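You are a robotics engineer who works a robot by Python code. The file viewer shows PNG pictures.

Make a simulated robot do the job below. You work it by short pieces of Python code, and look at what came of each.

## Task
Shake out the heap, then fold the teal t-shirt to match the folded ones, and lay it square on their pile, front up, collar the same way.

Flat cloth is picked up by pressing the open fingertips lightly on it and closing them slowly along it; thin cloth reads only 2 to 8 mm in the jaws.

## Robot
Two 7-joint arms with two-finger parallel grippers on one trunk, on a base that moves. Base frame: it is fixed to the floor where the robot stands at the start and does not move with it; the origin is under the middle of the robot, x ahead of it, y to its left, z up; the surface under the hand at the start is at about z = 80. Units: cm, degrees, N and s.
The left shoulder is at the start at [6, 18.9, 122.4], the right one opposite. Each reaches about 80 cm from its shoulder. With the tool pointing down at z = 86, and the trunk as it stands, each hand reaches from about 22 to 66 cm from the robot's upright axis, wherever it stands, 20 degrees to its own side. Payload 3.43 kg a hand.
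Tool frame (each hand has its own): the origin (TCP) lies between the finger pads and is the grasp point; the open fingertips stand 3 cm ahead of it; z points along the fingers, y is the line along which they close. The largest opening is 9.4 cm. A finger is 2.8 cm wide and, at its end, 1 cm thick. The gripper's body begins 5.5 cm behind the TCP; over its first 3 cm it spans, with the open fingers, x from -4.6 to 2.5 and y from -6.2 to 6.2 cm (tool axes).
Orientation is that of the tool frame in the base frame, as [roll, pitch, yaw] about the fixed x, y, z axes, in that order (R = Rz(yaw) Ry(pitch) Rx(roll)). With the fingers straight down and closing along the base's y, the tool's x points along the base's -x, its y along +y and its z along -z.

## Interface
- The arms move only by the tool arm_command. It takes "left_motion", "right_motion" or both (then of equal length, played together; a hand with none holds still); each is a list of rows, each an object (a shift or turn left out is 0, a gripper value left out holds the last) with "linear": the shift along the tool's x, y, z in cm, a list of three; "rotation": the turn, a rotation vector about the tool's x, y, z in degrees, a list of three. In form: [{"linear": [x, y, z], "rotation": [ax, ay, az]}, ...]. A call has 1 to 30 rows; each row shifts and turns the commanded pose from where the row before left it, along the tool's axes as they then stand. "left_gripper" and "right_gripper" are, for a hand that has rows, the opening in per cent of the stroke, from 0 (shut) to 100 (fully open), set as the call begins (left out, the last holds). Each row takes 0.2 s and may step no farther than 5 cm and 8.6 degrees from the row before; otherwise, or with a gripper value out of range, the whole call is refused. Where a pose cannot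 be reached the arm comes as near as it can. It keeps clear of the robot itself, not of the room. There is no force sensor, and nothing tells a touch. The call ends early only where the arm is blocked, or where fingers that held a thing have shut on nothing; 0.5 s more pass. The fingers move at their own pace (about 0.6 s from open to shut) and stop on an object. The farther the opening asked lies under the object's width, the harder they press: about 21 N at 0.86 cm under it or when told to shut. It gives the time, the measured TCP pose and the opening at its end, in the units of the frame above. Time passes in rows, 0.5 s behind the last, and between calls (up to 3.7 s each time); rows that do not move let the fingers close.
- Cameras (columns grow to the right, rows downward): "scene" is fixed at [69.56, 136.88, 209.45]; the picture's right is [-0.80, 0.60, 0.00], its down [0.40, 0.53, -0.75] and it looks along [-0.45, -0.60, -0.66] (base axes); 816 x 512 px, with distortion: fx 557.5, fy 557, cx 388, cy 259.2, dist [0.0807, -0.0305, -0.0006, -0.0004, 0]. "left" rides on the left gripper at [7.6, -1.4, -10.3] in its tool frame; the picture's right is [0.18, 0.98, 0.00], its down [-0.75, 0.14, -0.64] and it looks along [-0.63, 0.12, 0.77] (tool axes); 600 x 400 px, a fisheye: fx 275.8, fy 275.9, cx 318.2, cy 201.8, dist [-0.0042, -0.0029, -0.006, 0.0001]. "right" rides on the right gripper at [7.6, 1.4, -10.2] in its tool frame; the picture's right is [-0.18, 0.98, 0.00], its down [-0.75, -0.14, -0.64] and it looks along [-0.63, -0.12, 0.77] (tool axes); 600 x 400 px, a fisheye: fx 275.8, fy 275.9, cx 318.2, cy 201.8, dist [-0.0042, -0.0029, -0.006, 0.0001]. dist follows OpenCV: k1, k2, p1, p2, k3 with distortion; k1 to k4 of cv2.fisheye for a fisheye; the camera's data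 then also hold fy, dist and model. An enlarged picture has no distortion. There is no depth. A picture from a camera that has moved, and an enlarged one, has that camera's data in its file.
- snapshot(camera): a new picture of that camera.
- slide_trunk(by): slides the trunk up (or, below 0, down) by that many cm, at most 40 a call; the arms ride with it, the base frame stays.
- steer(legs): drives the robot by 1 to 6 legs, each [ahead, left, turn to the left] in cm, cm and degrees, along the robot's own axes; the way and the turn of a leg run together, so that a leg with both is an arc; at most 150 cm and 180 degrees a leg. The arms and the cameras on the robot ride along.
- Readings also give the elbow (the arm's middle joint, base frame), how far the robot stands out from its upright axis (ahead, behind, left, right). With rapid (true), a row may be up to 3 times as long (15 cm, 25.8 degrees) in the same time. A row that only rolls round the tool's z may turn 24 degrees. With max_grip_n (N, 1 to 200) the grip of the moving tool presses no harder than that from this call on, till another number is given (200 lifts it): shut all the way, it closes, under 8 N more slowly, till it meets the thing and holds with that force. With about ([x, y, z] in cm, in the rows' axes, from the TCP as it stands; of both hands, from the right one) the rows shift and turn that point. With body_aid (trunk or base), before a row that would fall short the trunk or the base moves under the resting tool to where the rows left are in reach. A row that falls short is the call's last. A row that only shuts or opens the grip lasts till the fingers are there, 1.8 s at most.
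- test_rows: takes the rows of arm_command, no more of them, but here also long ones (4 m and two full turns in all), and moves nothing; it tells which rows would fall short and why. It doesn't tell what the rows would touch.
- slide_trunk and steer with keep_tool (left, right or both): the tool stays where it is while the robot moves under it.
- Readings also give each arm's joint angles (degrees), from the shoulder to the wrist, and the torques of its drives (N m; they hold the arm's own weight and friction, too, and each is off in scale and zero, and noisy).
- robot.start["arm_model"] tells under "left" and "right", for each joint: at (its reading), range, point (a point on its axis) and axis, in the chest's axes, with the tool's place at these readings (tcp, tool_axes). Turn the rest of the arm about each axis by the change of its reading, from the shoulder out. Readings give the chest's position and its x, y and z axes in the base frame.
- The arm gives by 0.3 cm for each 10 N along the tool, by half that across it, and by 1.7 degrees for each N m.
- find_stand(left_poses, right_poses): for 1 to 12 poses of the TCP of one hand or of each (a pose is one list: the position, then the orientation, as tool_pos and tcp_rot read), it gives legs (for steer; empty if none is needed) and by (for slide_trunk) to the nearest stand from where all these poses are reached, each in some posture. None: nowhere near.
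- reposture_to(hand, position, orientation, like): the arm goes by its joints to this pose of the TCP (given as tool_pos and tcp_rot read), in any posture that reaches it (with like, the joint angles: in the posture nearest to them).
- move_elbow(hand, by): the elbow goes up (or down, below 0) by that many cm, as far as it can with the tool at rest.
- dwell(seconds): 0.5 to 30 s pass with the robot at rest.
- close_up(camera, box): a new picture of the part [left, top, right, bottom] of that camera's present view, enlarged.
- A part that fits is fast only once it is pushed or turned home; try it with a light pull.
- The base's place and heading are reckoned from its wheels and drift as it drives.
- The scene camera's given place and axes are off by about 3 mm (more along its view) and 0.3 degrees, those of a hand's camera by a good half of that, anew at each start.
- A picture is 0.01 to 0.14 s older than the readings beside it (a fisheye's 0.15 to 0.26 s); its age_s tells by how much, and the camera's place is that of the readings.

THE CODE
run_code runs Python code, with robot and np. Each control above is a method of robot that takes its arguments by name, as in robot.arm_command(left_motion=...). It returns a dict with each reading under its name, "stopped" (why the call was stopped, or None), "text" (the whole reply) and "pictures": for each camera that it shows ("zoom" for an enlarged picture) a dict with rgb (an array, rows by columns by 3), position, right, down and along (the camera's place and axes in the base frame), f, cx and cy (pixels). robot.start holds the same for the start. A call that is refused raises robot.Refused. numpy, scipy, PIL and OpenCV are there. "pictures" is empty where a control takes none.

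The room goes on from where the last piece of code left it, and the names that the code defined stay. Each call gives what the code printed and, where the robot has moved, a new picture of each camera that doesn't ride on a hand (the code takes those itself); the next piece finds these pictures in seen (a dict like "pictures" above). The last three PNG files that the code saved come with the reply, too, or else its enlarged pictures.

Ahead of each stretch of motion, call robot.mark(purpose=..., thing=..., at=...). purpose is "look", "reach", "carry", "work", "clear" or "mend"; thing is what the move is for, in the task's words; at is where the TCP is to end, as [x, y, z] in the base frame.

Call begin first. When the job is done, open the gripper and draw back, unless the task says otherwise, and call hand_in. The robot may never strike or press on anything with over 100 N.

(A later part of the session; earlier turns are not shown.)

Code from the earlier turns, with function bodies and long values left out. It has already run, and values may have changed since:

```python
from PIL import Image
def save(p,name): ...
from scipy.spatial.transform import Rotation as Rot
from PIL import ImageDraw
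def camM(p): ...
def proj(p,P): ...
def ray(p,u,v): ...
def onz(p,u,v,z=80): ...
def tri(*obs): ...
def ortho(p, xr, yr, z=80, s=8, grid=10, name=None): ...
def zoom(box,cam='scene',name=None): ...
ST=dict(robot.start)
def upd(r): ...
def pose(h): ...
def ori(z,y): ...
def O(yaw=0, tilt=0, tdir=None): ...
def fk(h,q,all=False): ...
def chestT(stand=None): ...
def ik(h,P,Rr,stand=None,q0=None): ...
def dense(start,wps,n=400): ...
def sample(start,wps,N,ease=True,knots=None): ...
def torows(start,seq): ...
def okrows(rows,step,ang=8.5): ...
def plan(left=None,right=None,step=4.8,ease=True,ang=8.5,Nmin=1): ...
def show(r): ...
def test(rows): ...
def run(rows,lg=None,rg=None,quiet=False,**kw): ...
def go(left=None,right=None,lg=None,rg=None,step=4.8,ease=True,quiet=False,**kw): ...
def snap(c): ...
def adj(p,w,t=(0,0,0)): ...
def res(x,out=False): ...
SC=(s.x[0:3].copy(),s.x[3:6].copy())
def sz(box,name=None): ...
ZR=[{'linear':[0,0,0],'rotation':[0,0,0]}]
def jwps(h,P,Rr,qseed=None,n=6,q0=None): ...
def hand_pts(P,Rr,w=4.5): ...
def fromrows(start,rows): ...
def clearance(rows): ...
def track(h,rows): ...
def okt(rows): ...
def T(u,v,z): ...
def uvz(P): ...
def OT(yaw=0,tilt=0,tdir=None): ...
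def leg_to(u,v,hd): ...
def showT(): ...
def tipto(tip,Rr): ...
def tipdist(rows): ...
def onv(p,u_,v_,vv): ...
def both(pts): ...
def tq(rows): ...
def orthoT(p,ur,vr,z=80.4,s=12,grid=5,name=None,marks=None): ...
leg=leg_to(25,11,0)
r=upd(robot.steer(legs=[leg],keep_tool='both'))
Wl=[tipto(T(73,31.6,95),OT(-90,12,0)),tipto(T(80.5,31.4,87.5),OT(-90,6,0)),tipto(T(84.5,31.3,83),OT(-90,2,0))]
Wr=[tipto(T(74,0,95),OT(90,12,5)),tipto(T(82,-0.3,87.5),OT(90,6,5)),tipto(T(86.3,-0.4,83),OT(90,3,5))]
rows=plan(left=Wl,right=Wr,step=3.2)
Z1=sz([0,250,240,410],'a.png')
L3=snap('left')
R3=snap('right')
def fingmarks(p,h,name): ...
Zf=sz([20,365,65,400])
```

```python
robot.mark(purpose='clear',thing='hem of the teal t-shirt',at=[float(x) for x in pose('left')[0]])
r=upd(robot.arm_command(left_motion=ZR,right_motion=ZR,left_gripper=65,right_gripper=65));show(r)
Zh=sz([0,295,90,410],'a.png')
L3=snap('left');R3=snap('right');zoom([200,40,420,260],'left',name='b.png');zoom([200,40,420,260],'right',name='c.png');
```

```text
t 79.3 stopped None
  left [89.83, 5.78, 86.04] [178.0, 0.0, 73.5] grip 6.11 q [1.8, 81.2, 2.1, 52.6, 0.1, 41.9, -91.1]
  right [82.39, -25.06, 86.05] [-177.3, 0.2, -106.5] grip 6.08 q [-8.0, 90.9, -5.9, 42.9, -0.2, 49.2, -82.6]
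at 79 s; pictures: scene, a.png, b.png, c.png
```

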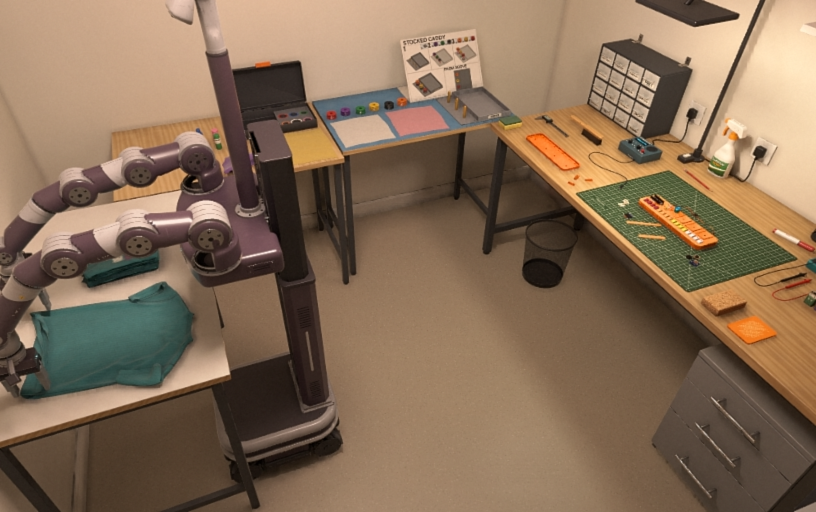

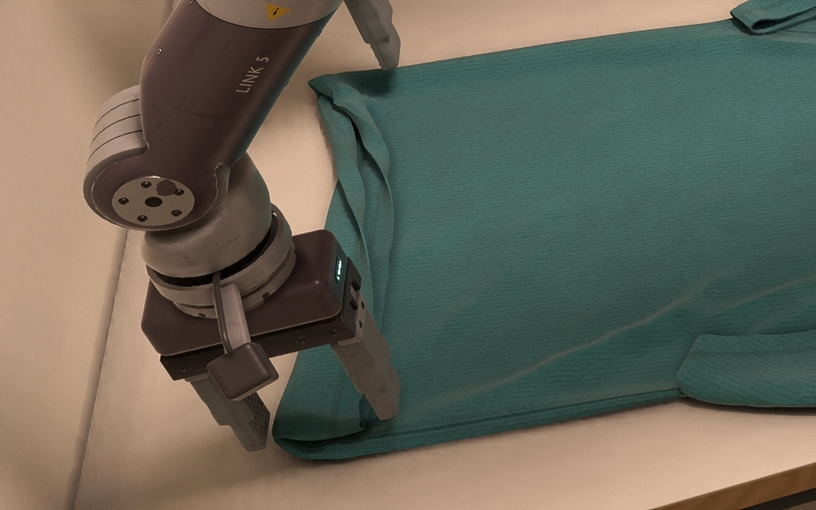

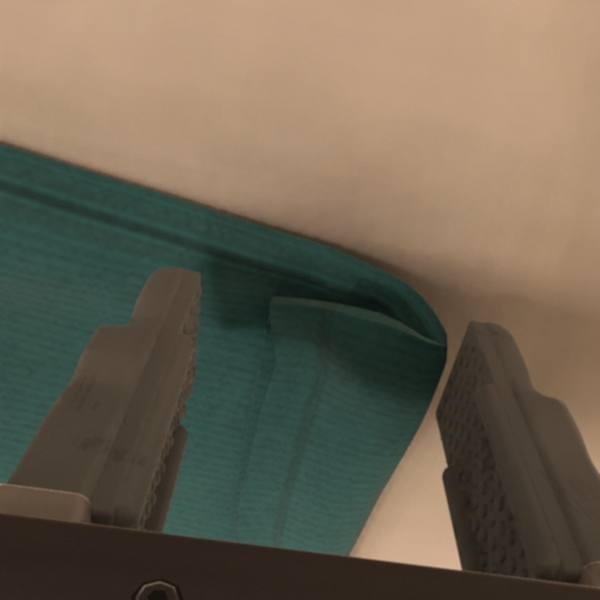

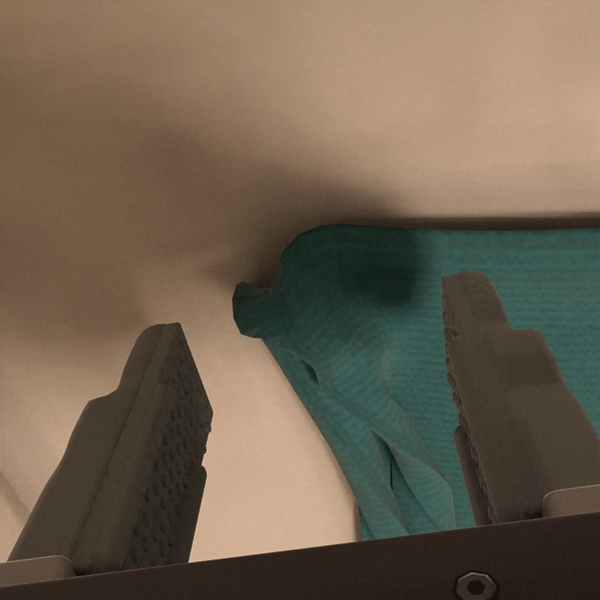

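```python
Zf=sz([10,355,70,405],'a.png');Lz=zoom([260,90,380,210],'left',name='b.png');Zg=sz([15,298,75,350],'c.png')
Rz=zoom([260,90,380,210],'right')
P,Rr=pose('left')
for s_ in(-1,1): print(proj(Zf,[P+Rr.apply([1.4,s_*3.055,3]),P+Rr.apply([1.4,s_*4.055,3])]).round(0),proj(Lz,[P+Rr.apply([1.4,s_*3.055,3]),P+Rr.apply([-1.4,s_*3.055,3])]).round(0))
P,Rr=pose('right')
print(proj(Zg,[P+Rr.apply([x,y,3]) for x in(-1.4,1.4) for y in (3.04,4.04)]).round(0))
```

```text
[[475. 366.]
 [517. 356.]] [[ 36. 185.]
 [ 22. 401.]]
[[218. 430.]
 [175. 441.]] [[575. 280.]
 [504. 475.]]
[[444. 139.]
 [479. 132.]
 [450.  79.]
 [485.  72.]]
at 79 s; pictures: a.png, b.png, c.png
```

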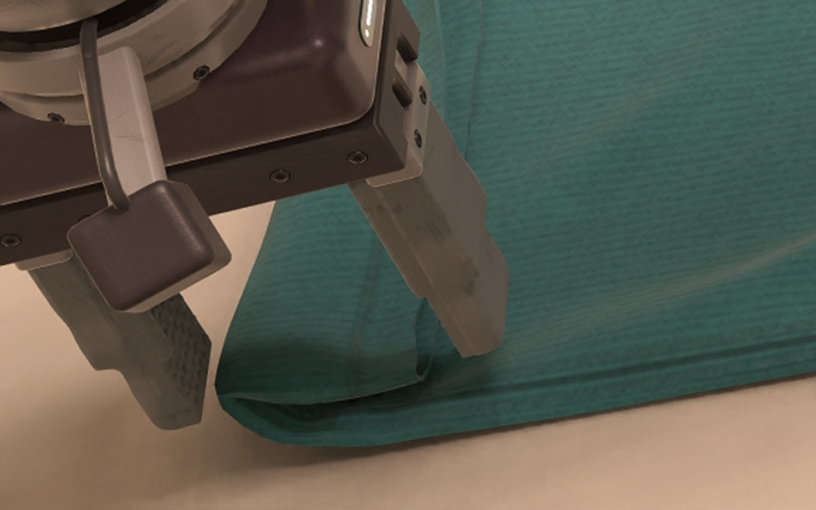

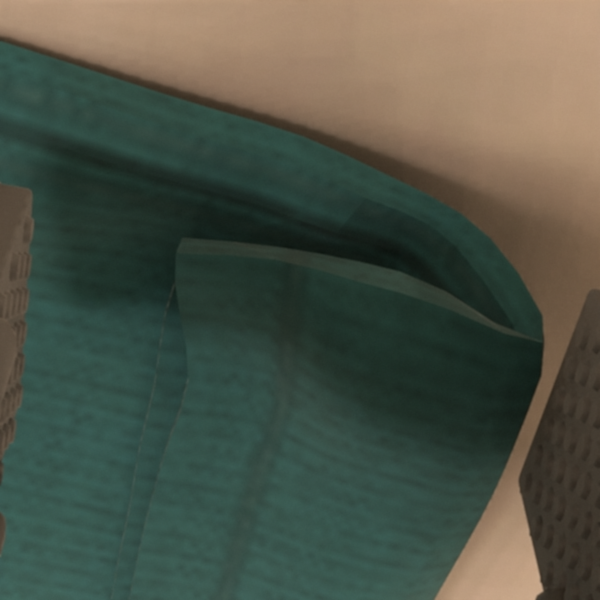

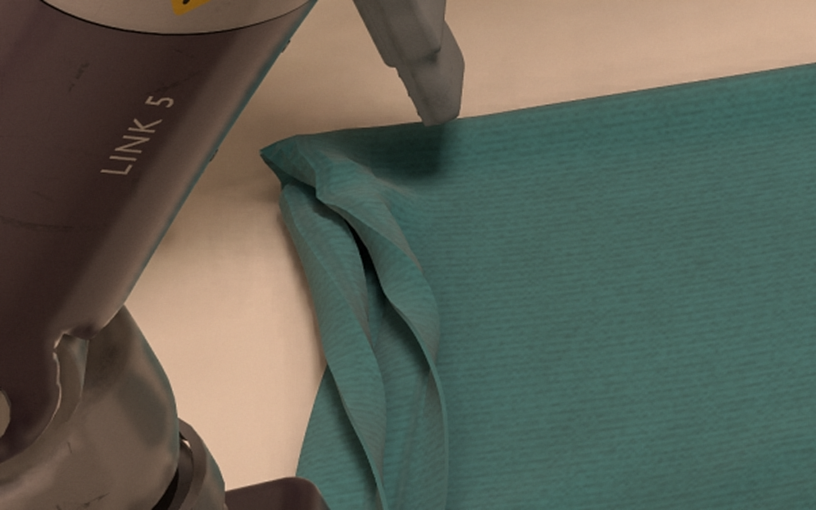

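```python
def drift(obs):
    D=[]
    for p,u_,v_,X in obs: D.append(X-onz(p,u_,v_,X[2]))
    print(np.array([uvz(d) for d in D]));return np.mean(D,0)
Pl,Rl=pose('left');Pr,Rr_=pose('right')
DR=drift([(Zf,462,357,Pl+Rl.apply([1.4,-3.055,3])),(Zf,203,422,Pl+Rl.apply([1.4,3.055,3])),(Zg,425,126,Pr+Rr_.apply([-1.4,3.04,3]))])
def sz(box,name=None): return adj(adj(zoom(box,'scene',name),*SC),(0,0,0),DR)
Zf=adj(Zf,(0,0,0),DR);Zg=adj(Zg,(0,0,0),DR)
for a,b in[((424,381),(182,239)),((220,395),(542,340)),((355,398),(292,262)),((416,330),(186,375))]:
    X,e=tri((Zf,*a),(Lz,*b));print(uvz(X),e)
save(Rz,'a.png')
print(uvz(onz(Zg,260,153,82)),uvz(onz(Zg,385,295,82)),uvz(onz(Zg,445,420,81.5)))
```

```text
[[-0.37  0.45  0.  ]
 [-0.41  0.42 -0.  ]
 [-0.62  0.82 -0.  ]]
[83.17 31.29 80.8 ] [0.0, 0.0]
[87.5  31.62 82.67] [0.1, 0.1]
[84.68 31.4  81.06] [0.1, 0.1]
[83.54 29.23 80.69] [0.05, 0.05]
[88.59 -0.9  82.  ] [84.4   7.09 82.  ] [82.52 12.71 81.5 ]
at 79 s; pictures: a.png
```

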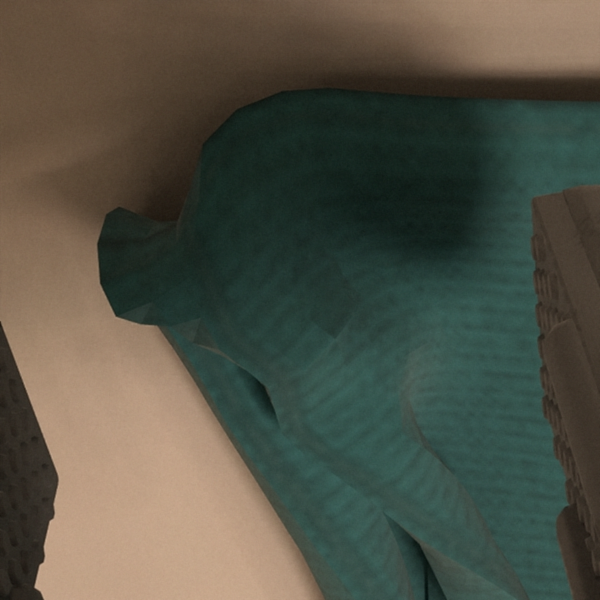

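```python
Wl1=[tipto(T(82.8,30.2,84.3),OT(-90,3,0)),tipto(T(80.8,29,83.2),OT(-90,5,0))]
Wr1=[tipto(T(83,5,84.6),OT(90,6,15)),tipto(T(80,10,83.2),OT(90,8,18))]
Wl2=[tipto(T(82,29,81.1),OT(-90,6,0)),tipto(T(86.5,29.2,81.0),OT(-90,10,0)),tipto(T(91,29.5,81.05),OT(-90,16,0)),tipto(T(91.8,29.5,84.5),OT(-90,18,0))]
Wr2=[tipto(T(81.2,10,81.2),OT(90,9,18)),tipto(T(85,9.8,81.15),OT(90,13,18)),tipto(T(89,9.5,81.2),OT(90,19,18)),tipto(T(89.6,9.5,84.5),OT(90,21,18))]
rows=plan(left=Wl1+Wl2,right=Wr1+Wr2,step=2.0);track('left',rows);track('right',rows);print(clearance(rows));okt(rows)
print([uvz(p+r.apply([0,0,3])).tolist() for p,r in fromrows(pose('left'),rows['left'])])
```

```text
left 1 [89.3  5.6 86.7] [  1.5  78.9   3.1  55.1   0.   40.5 -90.8] 0.0
left 3 [88.3  5.4 87.2] [  0.9  75.4   4.9  59.5  -0.   37.4 -90.3] 0.0
left 5 [87.1  5.1 87.2] [  0.2  72.3   7.   63.8  -0.1  33.2 -89.6] 0.0
left 7 [85.7  4.8 86.6] [ -0.5  69.9   9.3  67.9  -0.2  28.2 -88.7] 0.0
left 9 [86.1  4.5 84.5] [ -0.8  73.8   9.   64.7  -0.4  26.7 -88.4] 0.0
left 11 [88.7  3.8 84. ] [ -0.6  78.6   6.4  58.4  -0.4  28.4 -88.5] 0.0
left 13 [91.9  3.1 83.9] [ -0.4  84.9   2.6  49.7  -0.4  31.2 -88.8] 0.0
left 15 [94.8  2.4 83.9] [ -0.1  90.8  -0.7  41.8  -0.4  32.2 -89. ] 0.0
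left 17 [95.5  2.2 86.4] [ -0.1  86.1   0.3  45.7  -0.4  30.2 -89. ] 0.0
left 18 [95.5  2.2 87.4] [ -0.1  83.8   0.9  47.8  -0.5  29.4 -89. ] 0.0
right 1 [ 81.8 -23.1  86.9] [ -9.7  85.4  -3.4  50.2   0.1  44.  -80.9] 0.0
right 3 [ 81.  -20.3  87.5] [-12.5  79.3  -0.4  58.4   0.3  37.4 -78.3] 0.0
right 5 [ 80.1 -17.2  87.5] [-15.8  75.8   1.8  63.7   0.1  32.1 -74.8] 0.0
right 7 [ 79.2 -13.9  86.7] [-19.5  74.4   3.5  66.7  -0.4  27.7 -70.6] 0.0
right 9 [ 79.8 -13.6  84.5] [-19.8  78.4   3.2  63.2  -0.4  26.4 -70.4] 0.0
right 11 [ 81.9 -14.3  84.1] [-18.8  82.4   1.4  57.8  -0.1  27.2 -71.6] 0.0
right 13 [ 84.6 -15.4  84.1] [-17.6  86.9  -1.   51.2   0.5  28.2 -73.3] 0.0
right 15 [ 87.  -16.4  84. ] [-16.5  91.1  -2.9  45.4   1.4  27.5 -75.2] 0.0
right 17 [ 87.5 -16.6  86.4] [-16.3  86.1  -1.7  50.1   1.9  24.9 -75.8] 0.0
right 18 [ 87.5 -16.6  87.3] [-16.3  84.1  -1.3  52.    2.   24.1 -75.9] 0.0
[20.2 18.9 17.5 16.1 14.7 13.  11.1  9.6  9.1  9.2  9.3  9.7  9.9 10.3
 10.7 11.  11.  11.1 11.1]
19 rows: every row is in reach
[[84.35, 31.19, 83.3], [84.02, 30.97, 83.72], [83.63, 30.71, 84.05], [83.21, 30.45, 84.24], [82.76, 30.18, 84.3], [82.17, 29.86, 84.21], [81.48, 29.51, 83.97], [80.94, 29.2, 83.61], [80.82, 28.98, 83.11], [81.54, 28.98, 81.5], [82.66, 29.02, 81.06], [84.27, 29.08, 81.01], [86.02, 29.17, 81.0], [87.79, 29.28, 81.01], [89.69, 29.42, 81.02], [90.96, 29.5, 81.05], [91.46, 29.5, 81.81], [91.74, 29.5, 83.51], [91.8, 29.5, 84.5]]
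at 79 s; pictures: scene
```

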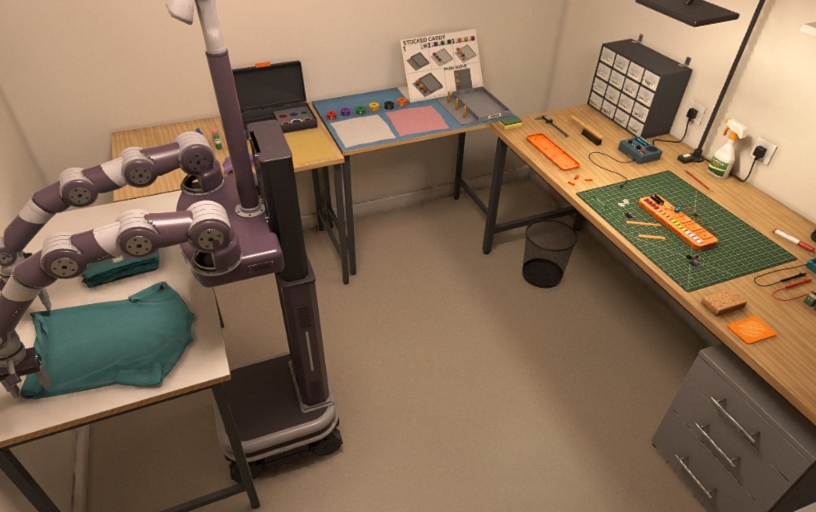

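```python
robot.mark(purpose='work',thing='smooth the turned hem of the teal t-shirt',at=[float(x) for x in Wl2[-1][0]])
go(left=[tipto(T(83.6,30.8,84.6),OT(-90,3,0)),tipto(T(80.8,29,84.6),OT(-90,5,0))],right=[tipto(T(84.5,2,85),OT(90,5,12)),tipto(T(80,10,84.6),OT(90,8,18))],step=3.5,quiet=True)
Wl2[0]=tipto(T(81.5,29,81.15),OT(-90,6,0));Wr2[0]=tipto(T(80.7,10,81.25),OT(90,9,18))
go(left=Wl2,right=Wr2,step=1.6,lg=0,rg=0);showT()
Z1=sz([0,250,240,410],'a.png')
L3=snap('left');R3=snap('right');save(L3,'b.png');save(R3,'c.png')
```

```text
t 84.1 stopped None
  left [95.47, 2.26, 87.31] [162.1, -0.1, 73.5] grip 0.0 q [-0.1, 82.5, 2.4, 48.0, -0.7, 29.0, -88.6]
  right [87.53, -16.67, 87.3] [-160.0, 6.7, -105.6] grip 0.0 q [-16.2, 82.8, 0.5, 51.8, 2.8, 23.8, -76.7]
base [24.43 11.39  0.  ] -0.64 chest z 122.89 L [90.81 29.54 87.31] R [88.63  9.12 87.3 ]
at 84 s; pictures: scene, a.png, b.png, c.png
```

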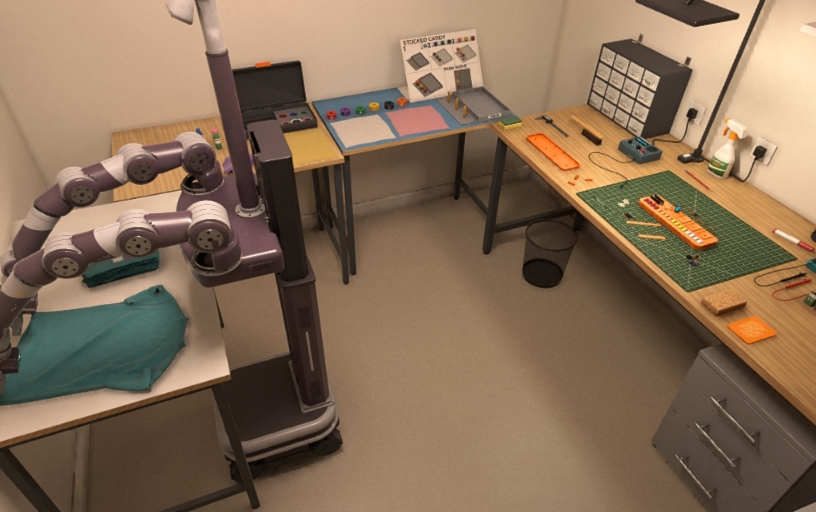

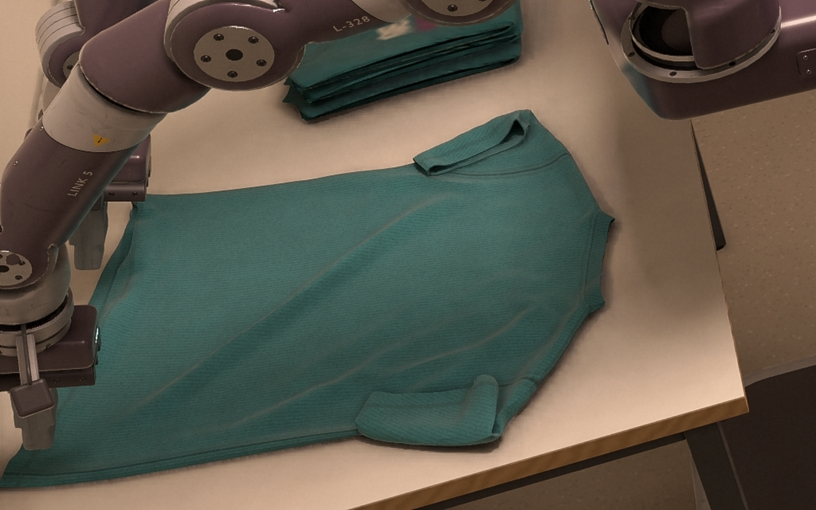

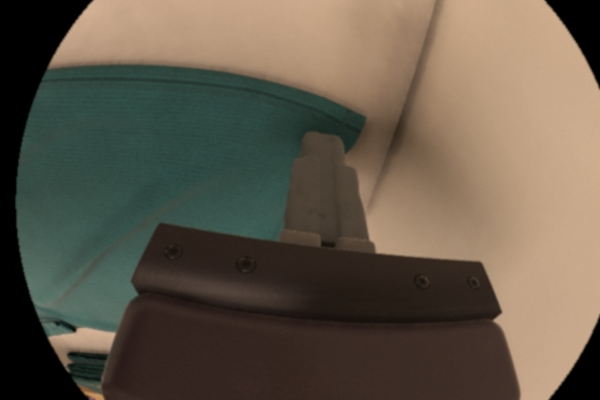

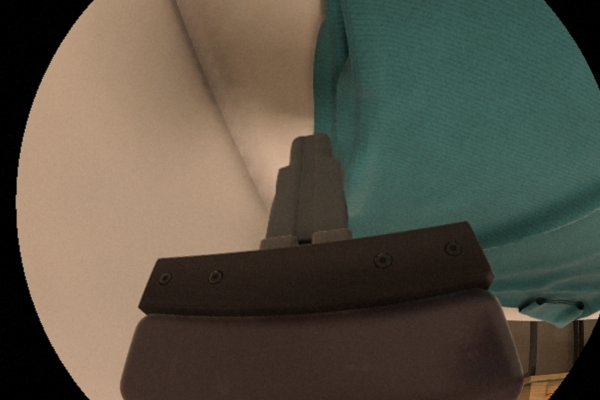

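```python
Z1=sz([0,275,200,410])
orthoT(Z1,(38,100),(-15,46),name='a.png',s=14)
Lz=zoom([20,0,440,330],'left');Rz=zoom([240,0,600,330],'right')
orthoT(Lz,(60,100),(-5,42),name='b.png',s=16);orthoT(Rz,(60,100),(-8,39),name='c.png',s=16);
```

```text
at 84 s; pictures: a.png, b.png, c.png
```

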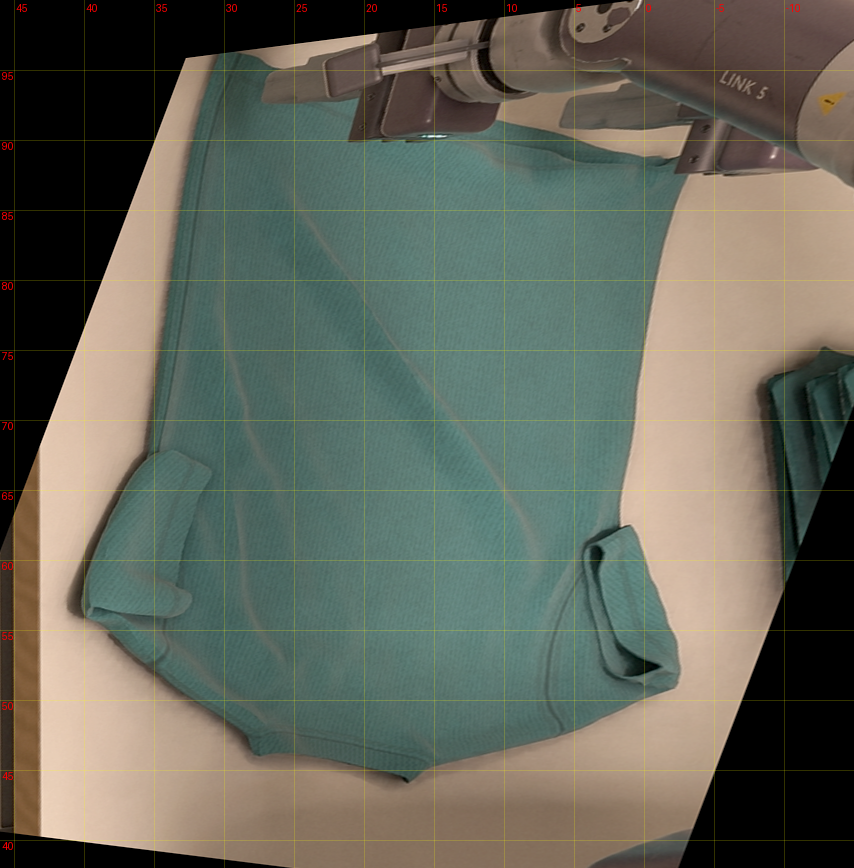

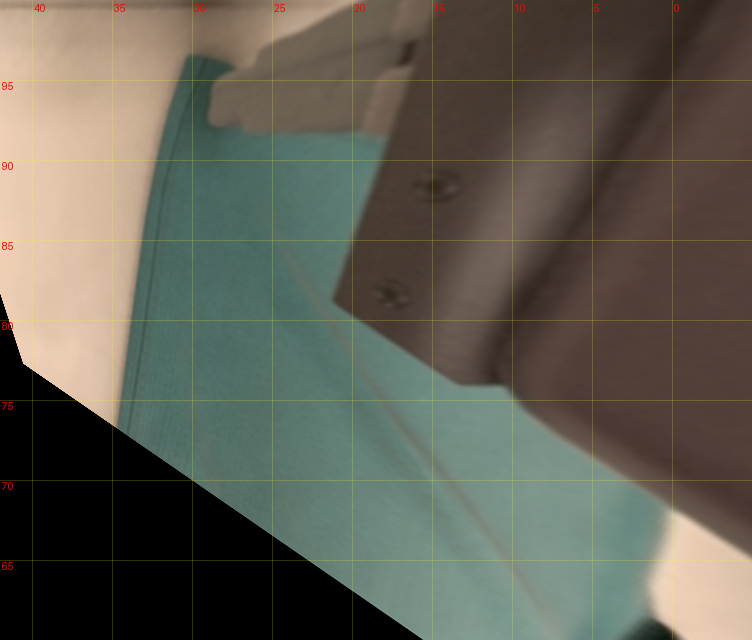

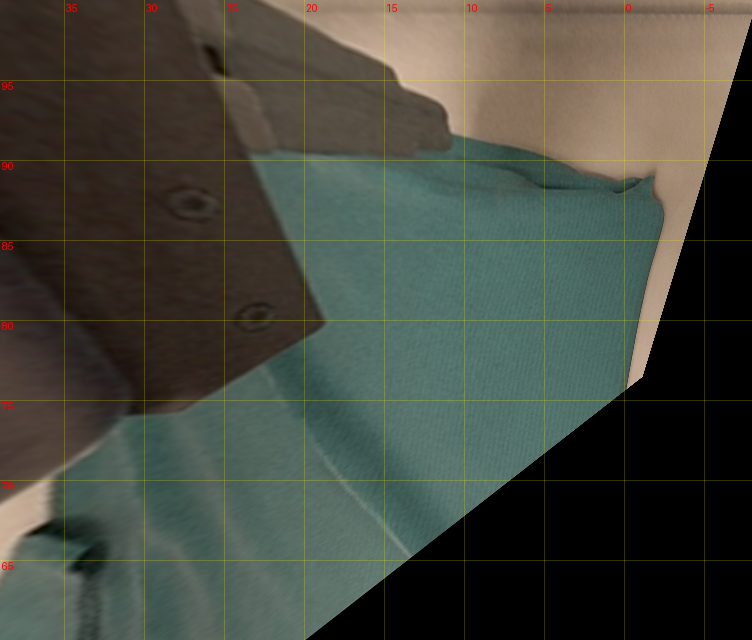

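```python
SH=-10.5;SO=np.array([45.2,22.2])
def S(s_,t_,z):
    a=np.radians(SH);return T(SO[0]+s_*np.cos(a)-t_*np.sin(a),SO[1]+s_*np.sin(a)+t_*np.cos(a),z)
def stz(P):
    a=np.radians(SH);q=uvz(P);d=q[:2]-SO;return np.array([d[0]*np.cos(a)+d[1]*np.sin(a),-d[0]*np.sin(a)+d[1]*np.cos(a),q[2]]).round(2)
def OS(yaw=0,tilt=0,tdir=None): return OT(yaw+SH,tilt,None if tdir is None else tdir+SH)
def arm_pts(h,q,w=4):
    c,A=chestT();p,a,pts=fk(h,q,True);J=[c+A@x for x in pts];X=[];r=[]
    for i,j,rad in((1,2,5.5),(2,3,5.3),(3,4,5),(4,5,4.6)):
        for s_ in np.linspace(0,1,5): X.append(J[i]+(J[j]-J[i])*s_);r.append(rad)
    H,rh=hand_pts(c+A@p,Rot.from_matrix(A@a),w);return np.vstack([X,H]),np.r_[r,rh]
def armclear(rows,qs=None):
    N=len(next(iter(rows.values())));Sq={h:(fromrows(pose(h),rows[h]) if h in rows else [pose(h)]*N) for h in('left','right')}
    q={h:ST[h+'_joint angles'] for h in Sq};o=[]
    for i in range(N):
        for h in Sq: q[h],e=ik(h,*Sq[h][i],q0=q[h])
        A,ra=arm_pts('left',q['left']);B_,rb=arm_pts('right',q['right'])
        o.append((np.linalg.norm(A[:,None]-B_[None],axis=2)-ra[:,None]-rb[None]).min())
    print('end q',q);return np.round(o,1)
print(stz(T(90,32.2,80)),stz(T(96.5,30.2,80)),stz(T(61,33,80)),stz(T(80,33.9,80)))
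Zc=sz([100,355,165,400],'a.png')
Wl=[tipto(T(91,30.5,85.5),OS(-40,18,8)),tipto(S(43,15.3,84.5),OS(0,19,0))]
Wr=[tipto(T(76,17,91),OS(50,27,60)),tipto(T(61.5,27.5,88),OS(0,35,90))]
rows=plan(left=Wl,right=Wr);print(armclear(rows));okt(rows)
```

```text
[42.23 18.   80.  ] [48.98 17.21 80.  ] [13.57 13.5  80.  ] [32.09 17.85 80.  ]
end q {'left': array([  1.3,  78.2,   5.1,  54.7,   9.1,  23.6, -18.9]), 'right': array([-37.5,  36.1,  54.2,  72.9, 113.6,  25. , -62.7])}
[10.8  9.8  9.2  9.   9.2  9.7 10.2 10.4 10.2 10.2 10.2 10.6 10.3  9.6
  9.1]
15 rows: every row is in reach
at 84 s; pictures: scene, a.png
```

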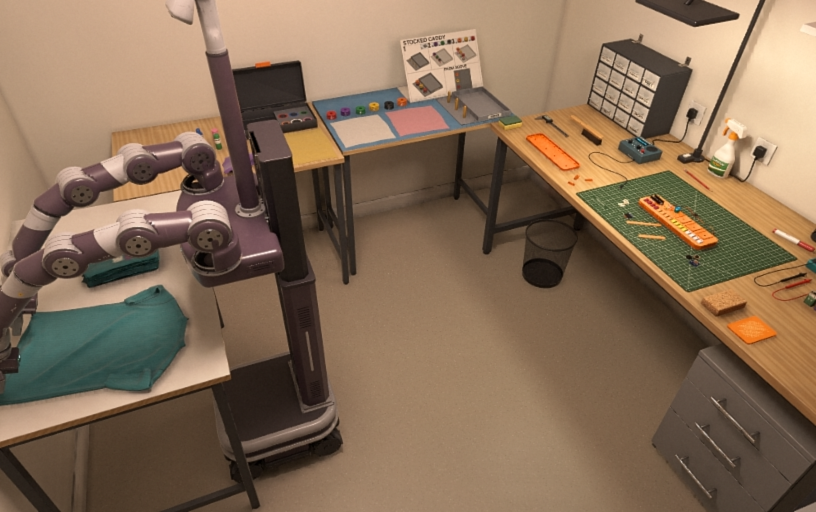

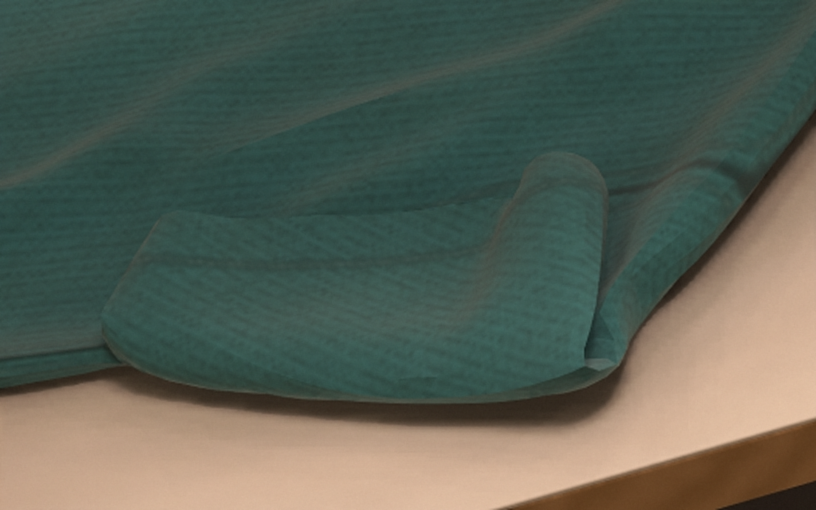

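```python
Wl=[tipto(T(91,31,85.5),OS(-40,18,8)),tipto(S(43,16.3,84),OS(0,19,0))]
Wr=[tipto(T(73,17,90),OT(88,25,50)),tipto(T(56.5,30.5,88.5),OT(85,30,85))]
rows=plan(left=Wl,right=Wr);print(armclear(rows))
if okt(rows):
    robot.mark(purpose='reach',thing='left side and left sleeve of the teal t-shirt',at=[float(x) for x in Wr[-1][0]])
    run(rows,lg=43,rg=48);showT()
    Rz=zoom([210,40,430,240],'right',name='a.png');Lz=zoom([200,20,440,240],'left',name='b.png');Zc=sz([100,345,175,400],'c.png')
```

```text
end q {'left': array([  2.3,  79.8,   4.4,  53.3,   9.7,  24.1, -20.5]), 'right': array([ -46.6,   24.1,   74.3,   55.4,   84.4,   18.4, -119.1])}
[10.9 10.3  9.6  9.6 10.4 11.6 12.  10.7  9.2  7.7  6.9]
11 rows: every row is in reach
t 87.4 stopped None
  left [94.5, 3.7, 86.9] [179.7, 19.4, 152.6] grip 4.0 q [2.3, 78.6, 5.9, 53.6, 9.8, 23.0, -20.8]
  right [62.38, 11.67, 91.03] [-179.8, 29.8, -111.5] grip 4.49 q [-46.7, 28.1, 65.5, 63.8, 94.8, 18.0, -130.1]
base [24.43 11.39  0.  ] -0.64 chest z 122.92 L [89.47 30.64 86.9 ] R [56.42 29.06 91.03]
at 87 s; pictures: scene, a.png, b.png, c.png
```

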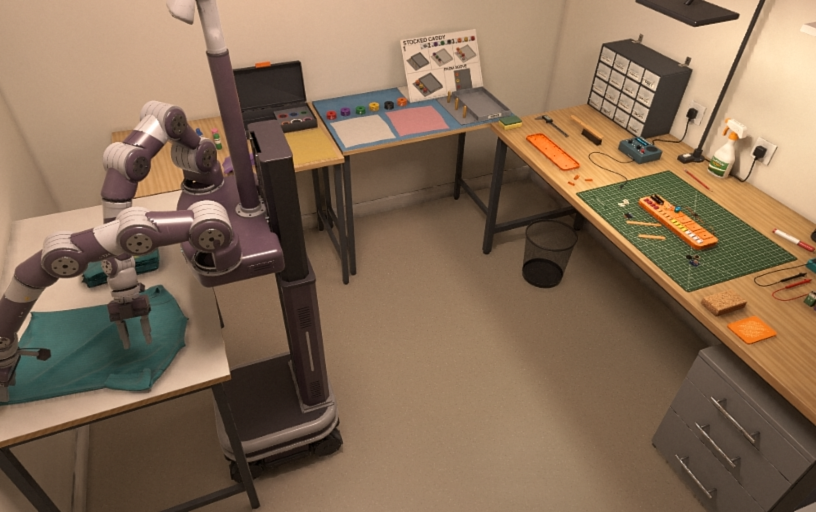

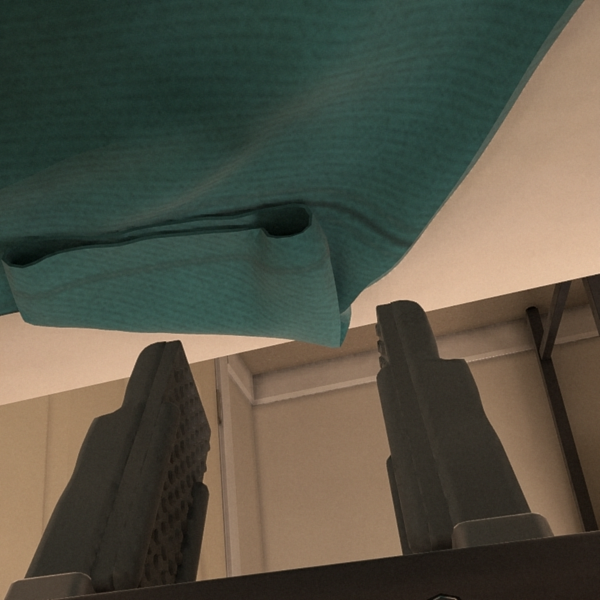

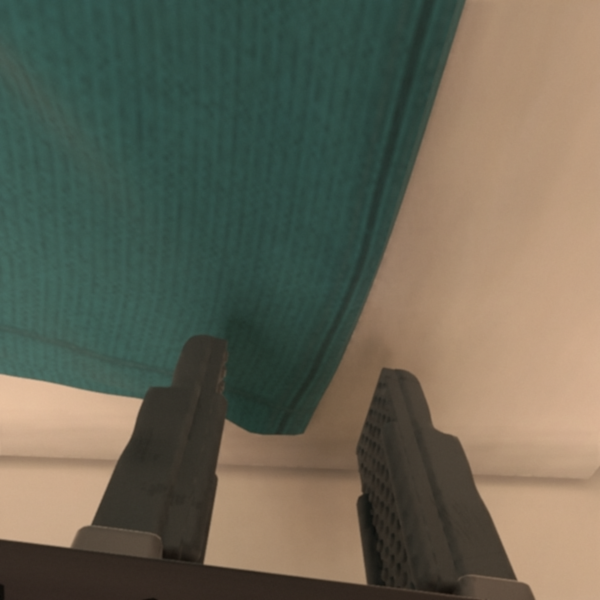

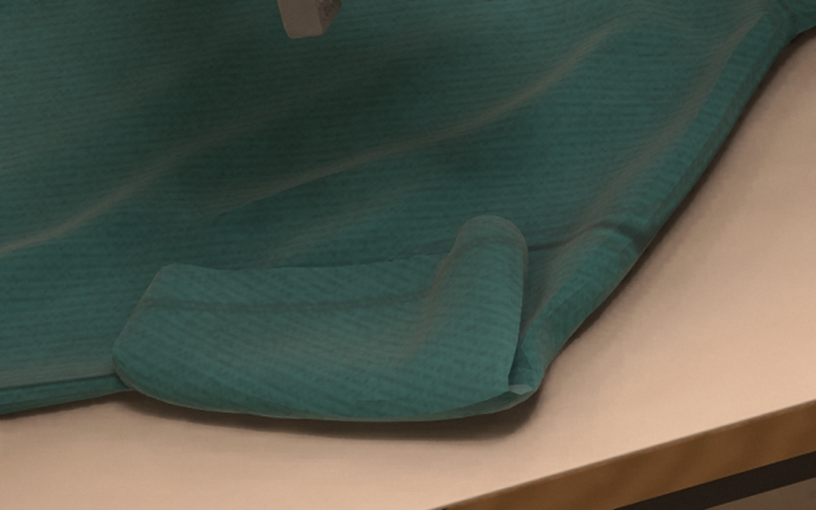

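```python
for a,b in[((490,216),(288,236)),((165,266),(12,268)),((508,388),(340,346)),((640,240),(410,245)),((447,252),(255,228))]:
    X,e=tri((Zc,*a),(Rz,*b));print(uvz(X),stz(X),e)
print([uvz(onz(Rz,*a,z)) for a,z in[((312,215),82.3),((290,205),81.5)]])
print('side edge',[stz(onz(Lz,*a,80.3)).tolist() for a in[(465,0),(412,170),(368,300),(340,365),(303,433)]])
Zl_=sz([0,375,50,412],'a.png')
print('scene side',[stz(onz(Zl_,*a,80.3)).tolist() for a in[(100,400)]])
Pr,Rr_=pose('right');Zr_=sz([110,325,165,360]);fingmarks(Zr_,'right','b.png')
```

```text
[56.78 33.56 81.57] [ 9.32 13.28 81.57] [0.15, 0.15]
[66.08 31.97 81.49] [18.75 13.41 81.49] [0.04, 0.04]
[56.43 40.61 81.72] [ 7.69 20.15 81.72] [0.04, 0.04]
[52.73 35.85 81.2 ] [ 4.92 14.79 81.2 ] [0.3, 0.3]
[58.1  33.79 80.72] [10.57 13.75 80.72] [0.02, 0.02]
[array([55.88, 32.18, 82.3 ]), array([56.55, 32.39, 81.5 ])]
side edge [[34.99, 18.1, 80.3], [38.27, 18.25, 80.3], [42.29, 18.32, 80.3], [45.25, 18.16, 80.3], [49.54, 17.62, 80.3]]
scene side [[45.14, 17.5, 80.3]]
right -1 [[298.0, 331.0], [328.0, 284.0], [274.0, 295.0], [243.0, 342.0]]
right 1 [[545.0, 282.0], [570.0, 237.0], [624.0, 226.0], [599.0, 271.0]]
at 87 s; pictures: a.png, b.png
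```

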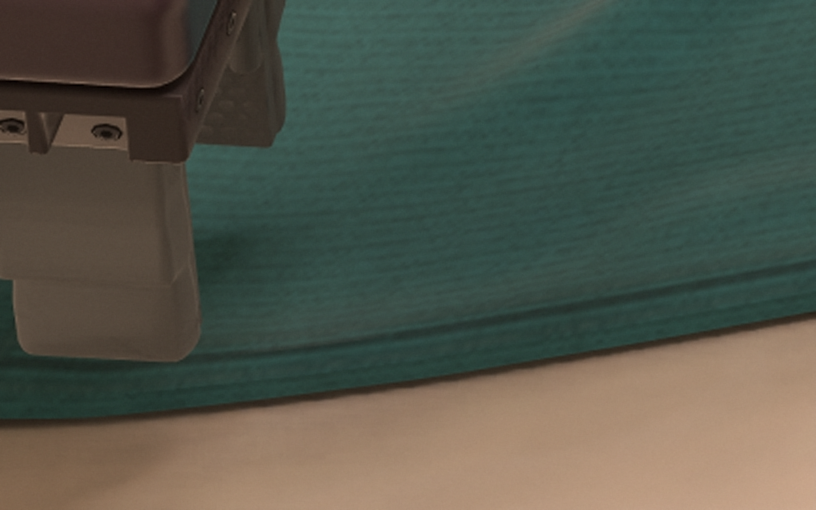

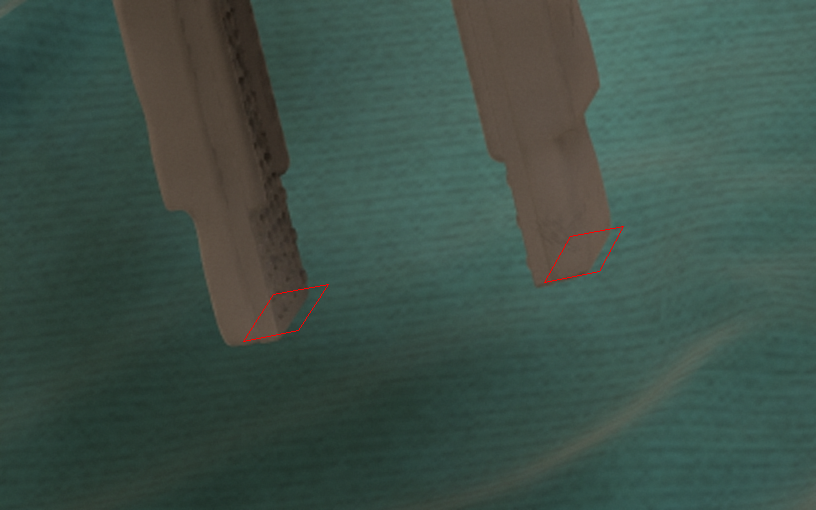

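```python
RLg=OS(0,24,0);RRg=OT(85,14,85)
tl=S(46,16.9,80.55);tr=T(56.85,34.9,80.95)
Wl=[tipto(S(45.3,16.9,82.6),OS(0,23,0)),tipto(tl,RLg)]
Wr=[tipto(T(56.85,34.2,84.5),OT(85,18,85)),tipto(tr,RRg)]
rows=plan(left=Wl,right=Wr,step=2.5);print(armclear(rows))
if okt(rows):
    robot.mark(purpose='reach',thing='left side and left sleeve of the teal t-shirt',at=[float(x) for x in Wr[-1][0]])
    run(rows,lg=36,rg=36);showT()
    for h,W in(('left',Wl),('right',Wr)): print(h,uvz(pose(h)[0]-W[-1][0]),ST[h+'_joint torques'])
    Rz=zoom([240,70,400,230],'right',name='a.png');Lz=zoom([240,70,400,230],'left',name='b.png');Zc=sz([110,350,170,400],'c.png')
```

```text
end q {'left': array([  2.6,  93.4,   0.3,  38.2,  12. ,  25.1, -22.4]), 'right': array([-54.8,  72.2,   7.7,  76.5,  32.3,  13.4, -61.6])}
[ 4.8  1.7 -1.  -2.3 -2.8]
5 rows: left hand would fall short: row 4 (row 4: the arm would meet the other arm; short by 0.8 cm and 0.0 degrees; another posture of the arm reaches the last pose; with body_aid the robot looks for a place from which the rows are in reach)
at 87 s; pictures: scene
```

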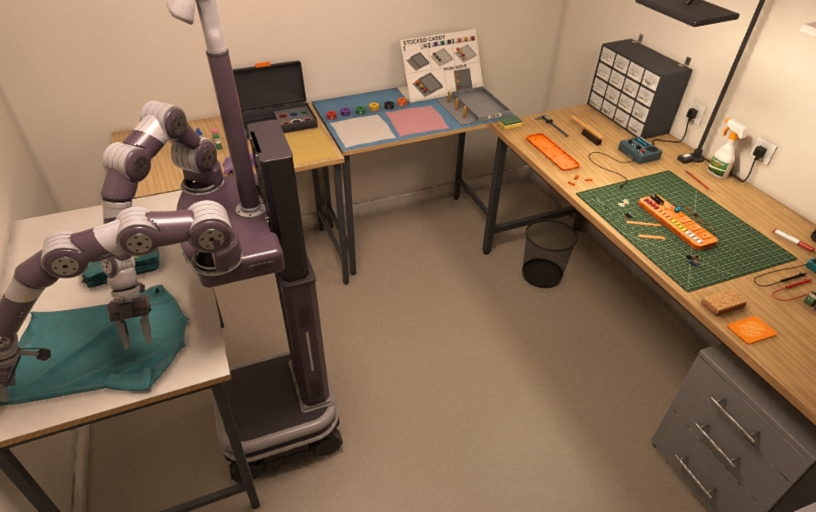

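```python
for tl_,td in((18,85),(22,85),(26,85),(30,85)):
    RRg=OT(85,tl_,td);tr=T(56.85,34.9+1.4*(1-np.cos(np.radians(tl_))),80.6+1.4*np.sin(np.radians(tl_)))
    Wr=[tipto(T(56.85,33.5,84.5),OT(85,(tl_+30)/2,td)),tipto(tr,RRg)]
    rows=plan(right=Wr,step=2.5);print(tl_,armclear(rows));okt(rows)
    rows=plan(left=Wl,right=Wr,step=2.5);print(' both',armclear(rows));okt(rows)
```

```text
end q {'left': array([  2.3,  79.4,   5.4,  52.7,   9.4,  23.7, -20.4]), 'right': array([-53.8,  67.9,  15.5,  75. ,  57.4,  11.1, -87.4])}
18 [ 5.4  3.6  1.7  0.  -0.5]
5 rows: every row is in reach
end q {'left': array([  2.6,  93.4,   0.3,  38.2,  12. ,  25.1, -22.4]), 'right': array([-53.8,  67.9,  15.5,  75. ,  57.4,  11.1, -87.4])}
 both [ 5.3  3.3  1.2 -0.8 -1.7]
5 rows: every row is in reach
end q {'left': array([  2.3,  79.4,   5.4,  52.7,   9.4,  23.7, -20.4]), 'right': array([ -52.7,   60.3,   31.9,   66.1,   76.1,   12.1, -106.7])}
22 [5.6 4.1 2.7 1.5 1.1]
5 rows: every row is in reach
end q {'left': array([  2.6,  93.4,   0.3,  38.2,  12. ,  25.1, -22.4]), 'right': array([ -52.7,   60.3,   31.9,   66.1,   76.1,   12.1, -106.7])}
 both [ 5.5  3.9  2.3  0.6 -0.1]
5 rows: every row is in reach
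end q {'left': array([  2.3,  79.4,   5.4,  52.7,   9.4,  23.7, -20.4]), 'right': array([ -51.7,   54.3,   46.1,   56.9,   87.4,   14.2, -118.4])}
26 [5.8 4.7 3.6 3.  2.9]
5 rows: every row is in reach
end q {'left': array([  2.6,  93.4,   0.2,  38.2,  12. ,  25.1, -22.4]), 'right': array([ -51.7,   54.3,   46.1,   56.9,   87.4,   14.2, -118.4])}
 both [5.7 4.5 3.3 2.2 1.6]
5 rows: every row is in reach
end q {'left': array([  2.3,  79.4,   5.4,  52.7,   9.4,  23.7, -20.4]), 'right': array([ -50.6,   50.4,   56.9,   49. ,   95.7,   16.8, -127.1])}
30 [6.  5.2 4.6 4.4 4.5]
5 rows: every row is in reach
end q {'left': array([  2.6,  93.4,   0.3,  38.2,  12. ,  25.1, -22.4]), 'right': array([ -50.6,   50.4,   56.9,   49. ,   95.7,   16.8, -127.1])}
 both [5.9 5.  4.2 3.5 3.1]
5 rows: every row is in reach
at 87 s; pictures: scene
```

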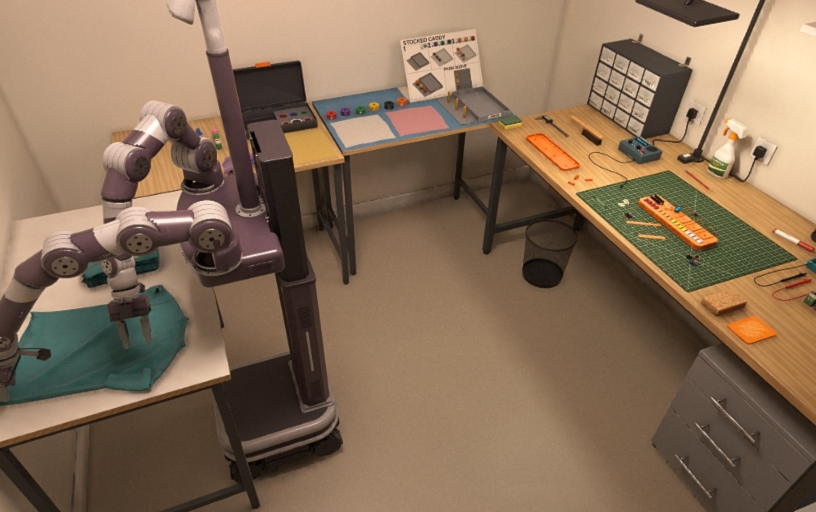

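```python
tl_=25;RRg=OT(85,tl_,85);tr=T(56.85,35.0,80.55+1.4*np.sin(np.radians(tl_)))
Wr=[tipto(T(56.85,34,84.3),OT(85,27,85)),tipto(tr,RRg)]
rows=plan(left=Wl,right=Wr,step=2.2);print(armclear(rows))
if okt(rows):
    robot.mark(purpose='reach',thing='left side and left sleeve of the teal t-shirt',at=[float(x) for x in Wr[-1][0]])
    run(rows,lg=36,rg=36);showT()
    for h,W in(('left',Wl),('right',Wr)): print(h,uvz(pose(h)[0]-W[-1][0]),ST[h+'_joint torques'])
    Rz=zoom([240,70,400,230],'right',name='a.png');Lz=zoom([240,70,400,230],'left',name='b.png');Zc=sz([110,350,170,400],'c.png')
```

```text
end q {'left': array([  2.6,  93.4,   0.2,  38.2,  12. ,  25.1, -22.4]), 'right': array([ -51.9,   55.6,   43.1,   58.9,   84.9,   13.6, -115.9])}
[5.7 4.5 3.3 2.4 1.6 1.2]
6 rows: every row is in reach
t 89.2 stopped None
  left [97.37, 2.8, 83.95] [-179.7, 24.0, 152.9] grip 3.41 q [2.7, 92.4, 0.5, 38.4, 12.5, 25.7, -22.9]
  right [63.93, 16.02, 83.76] [180.0, 25.1, -111.9] grip 3.39 q [-52.0, 54.9, 45.1, 57.3, 84.2, 13.5, -114.7]
base [24.42 11.4   0.  ] -0.64 chest z 122.95 L [92.48 30.6  83.95] R [56.65 33.68 83.76]
left [ 0.17 -0.06  0.66] [0.28, -7.31, -8.22, -1.92, -0.14, -0.1, 0.14]
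right [-0.09 -0.06 -0.1 ] [-0.08, -14.82, -8.69, -3.67, 0.18, 0.24, -0.02]
at 89 s; pictures: scene, a.png, b.png, c.png
```

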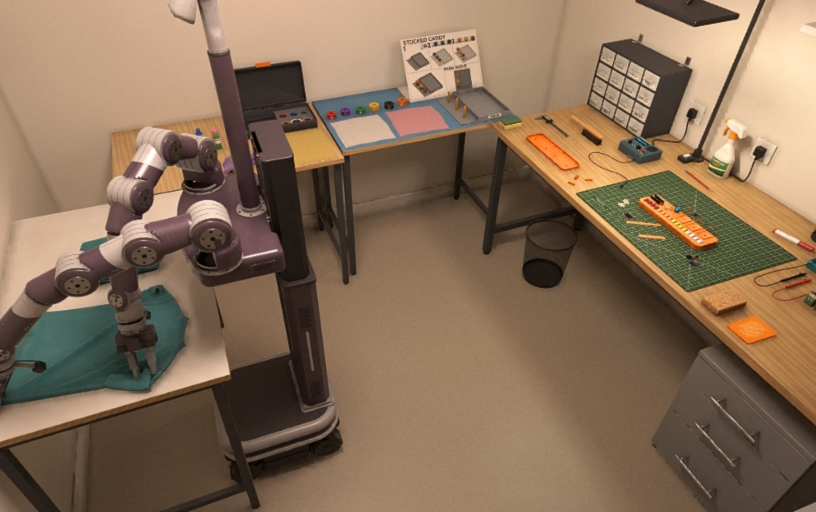

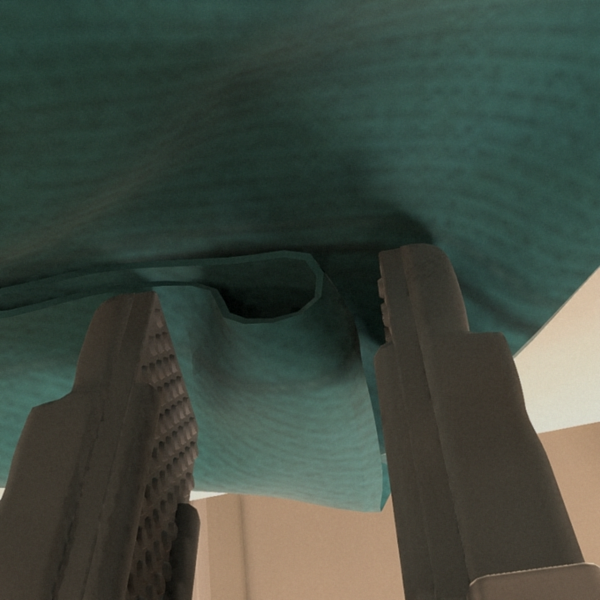

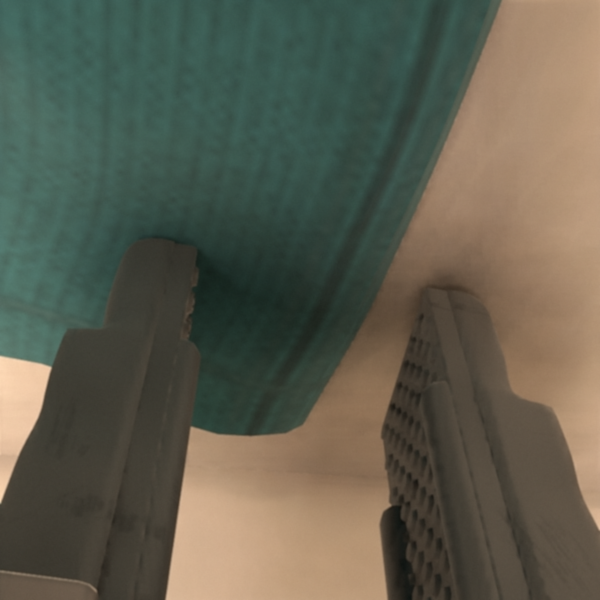

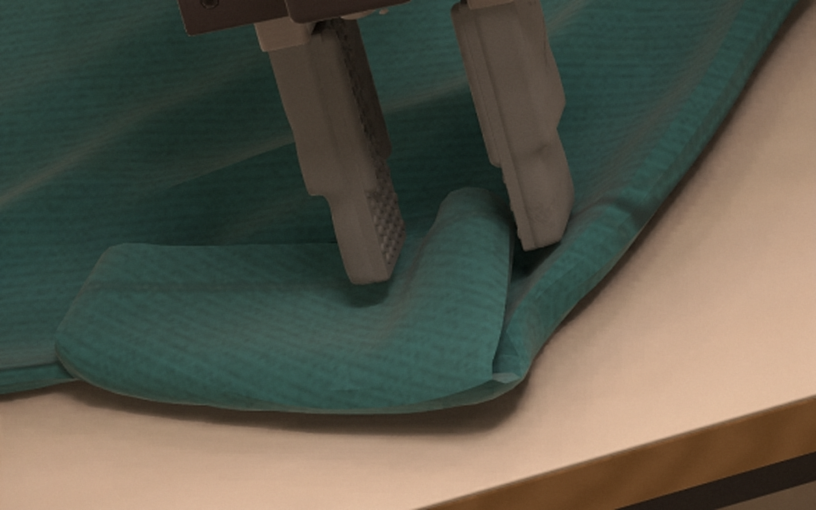

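```python
def rel(h,d):
    P,Rr=pose(h);return {'linear':[float(x) for x in Rr.inv().apply(d)],'rotation':[0,0,0]}
r=upd(robot.arm_command(left_motion=[rel('left',[0,0,0.3])],right_motion=[rel('right',[0,0,-0.3])]));show(r);showT()
for h in('left','right'):print(ST[h+'_joint torques'])
Rz=zoom([240,70,400,230],'right',name='a.png');Lz=zoom([240,70,400,230],'left',name='b.png')
```

```text
t 90.0 stopped None
  left [97.35, 2.82, 83.95] [-179.4, 24.1, 153.0] grip 3.41 q [2.8, 91.7, 1.0, 39.2, 13.3, 25.1, -23.7]
  right [63.97, 16.0, 83.56] [180.0, 25.1, -111.9] grip 3.39 q [-52.0, 54.9, 45.6, 56.6, 84.5, 13.5, -115.1]
base [24.43 11.39  0.  ] -0.64 chest z 122.93 L [92.46 30.61 83.95] R [56.7  33.67 83.56]
[0.56, -9.39, -10.26, -3.32, -0.18, -0.1, 0.06]
[0.12, -13.69, -8.36, -3.39, 0.08, 0.17, 0.04]
at 90 s; pictures: scene, a.png, b.png
```

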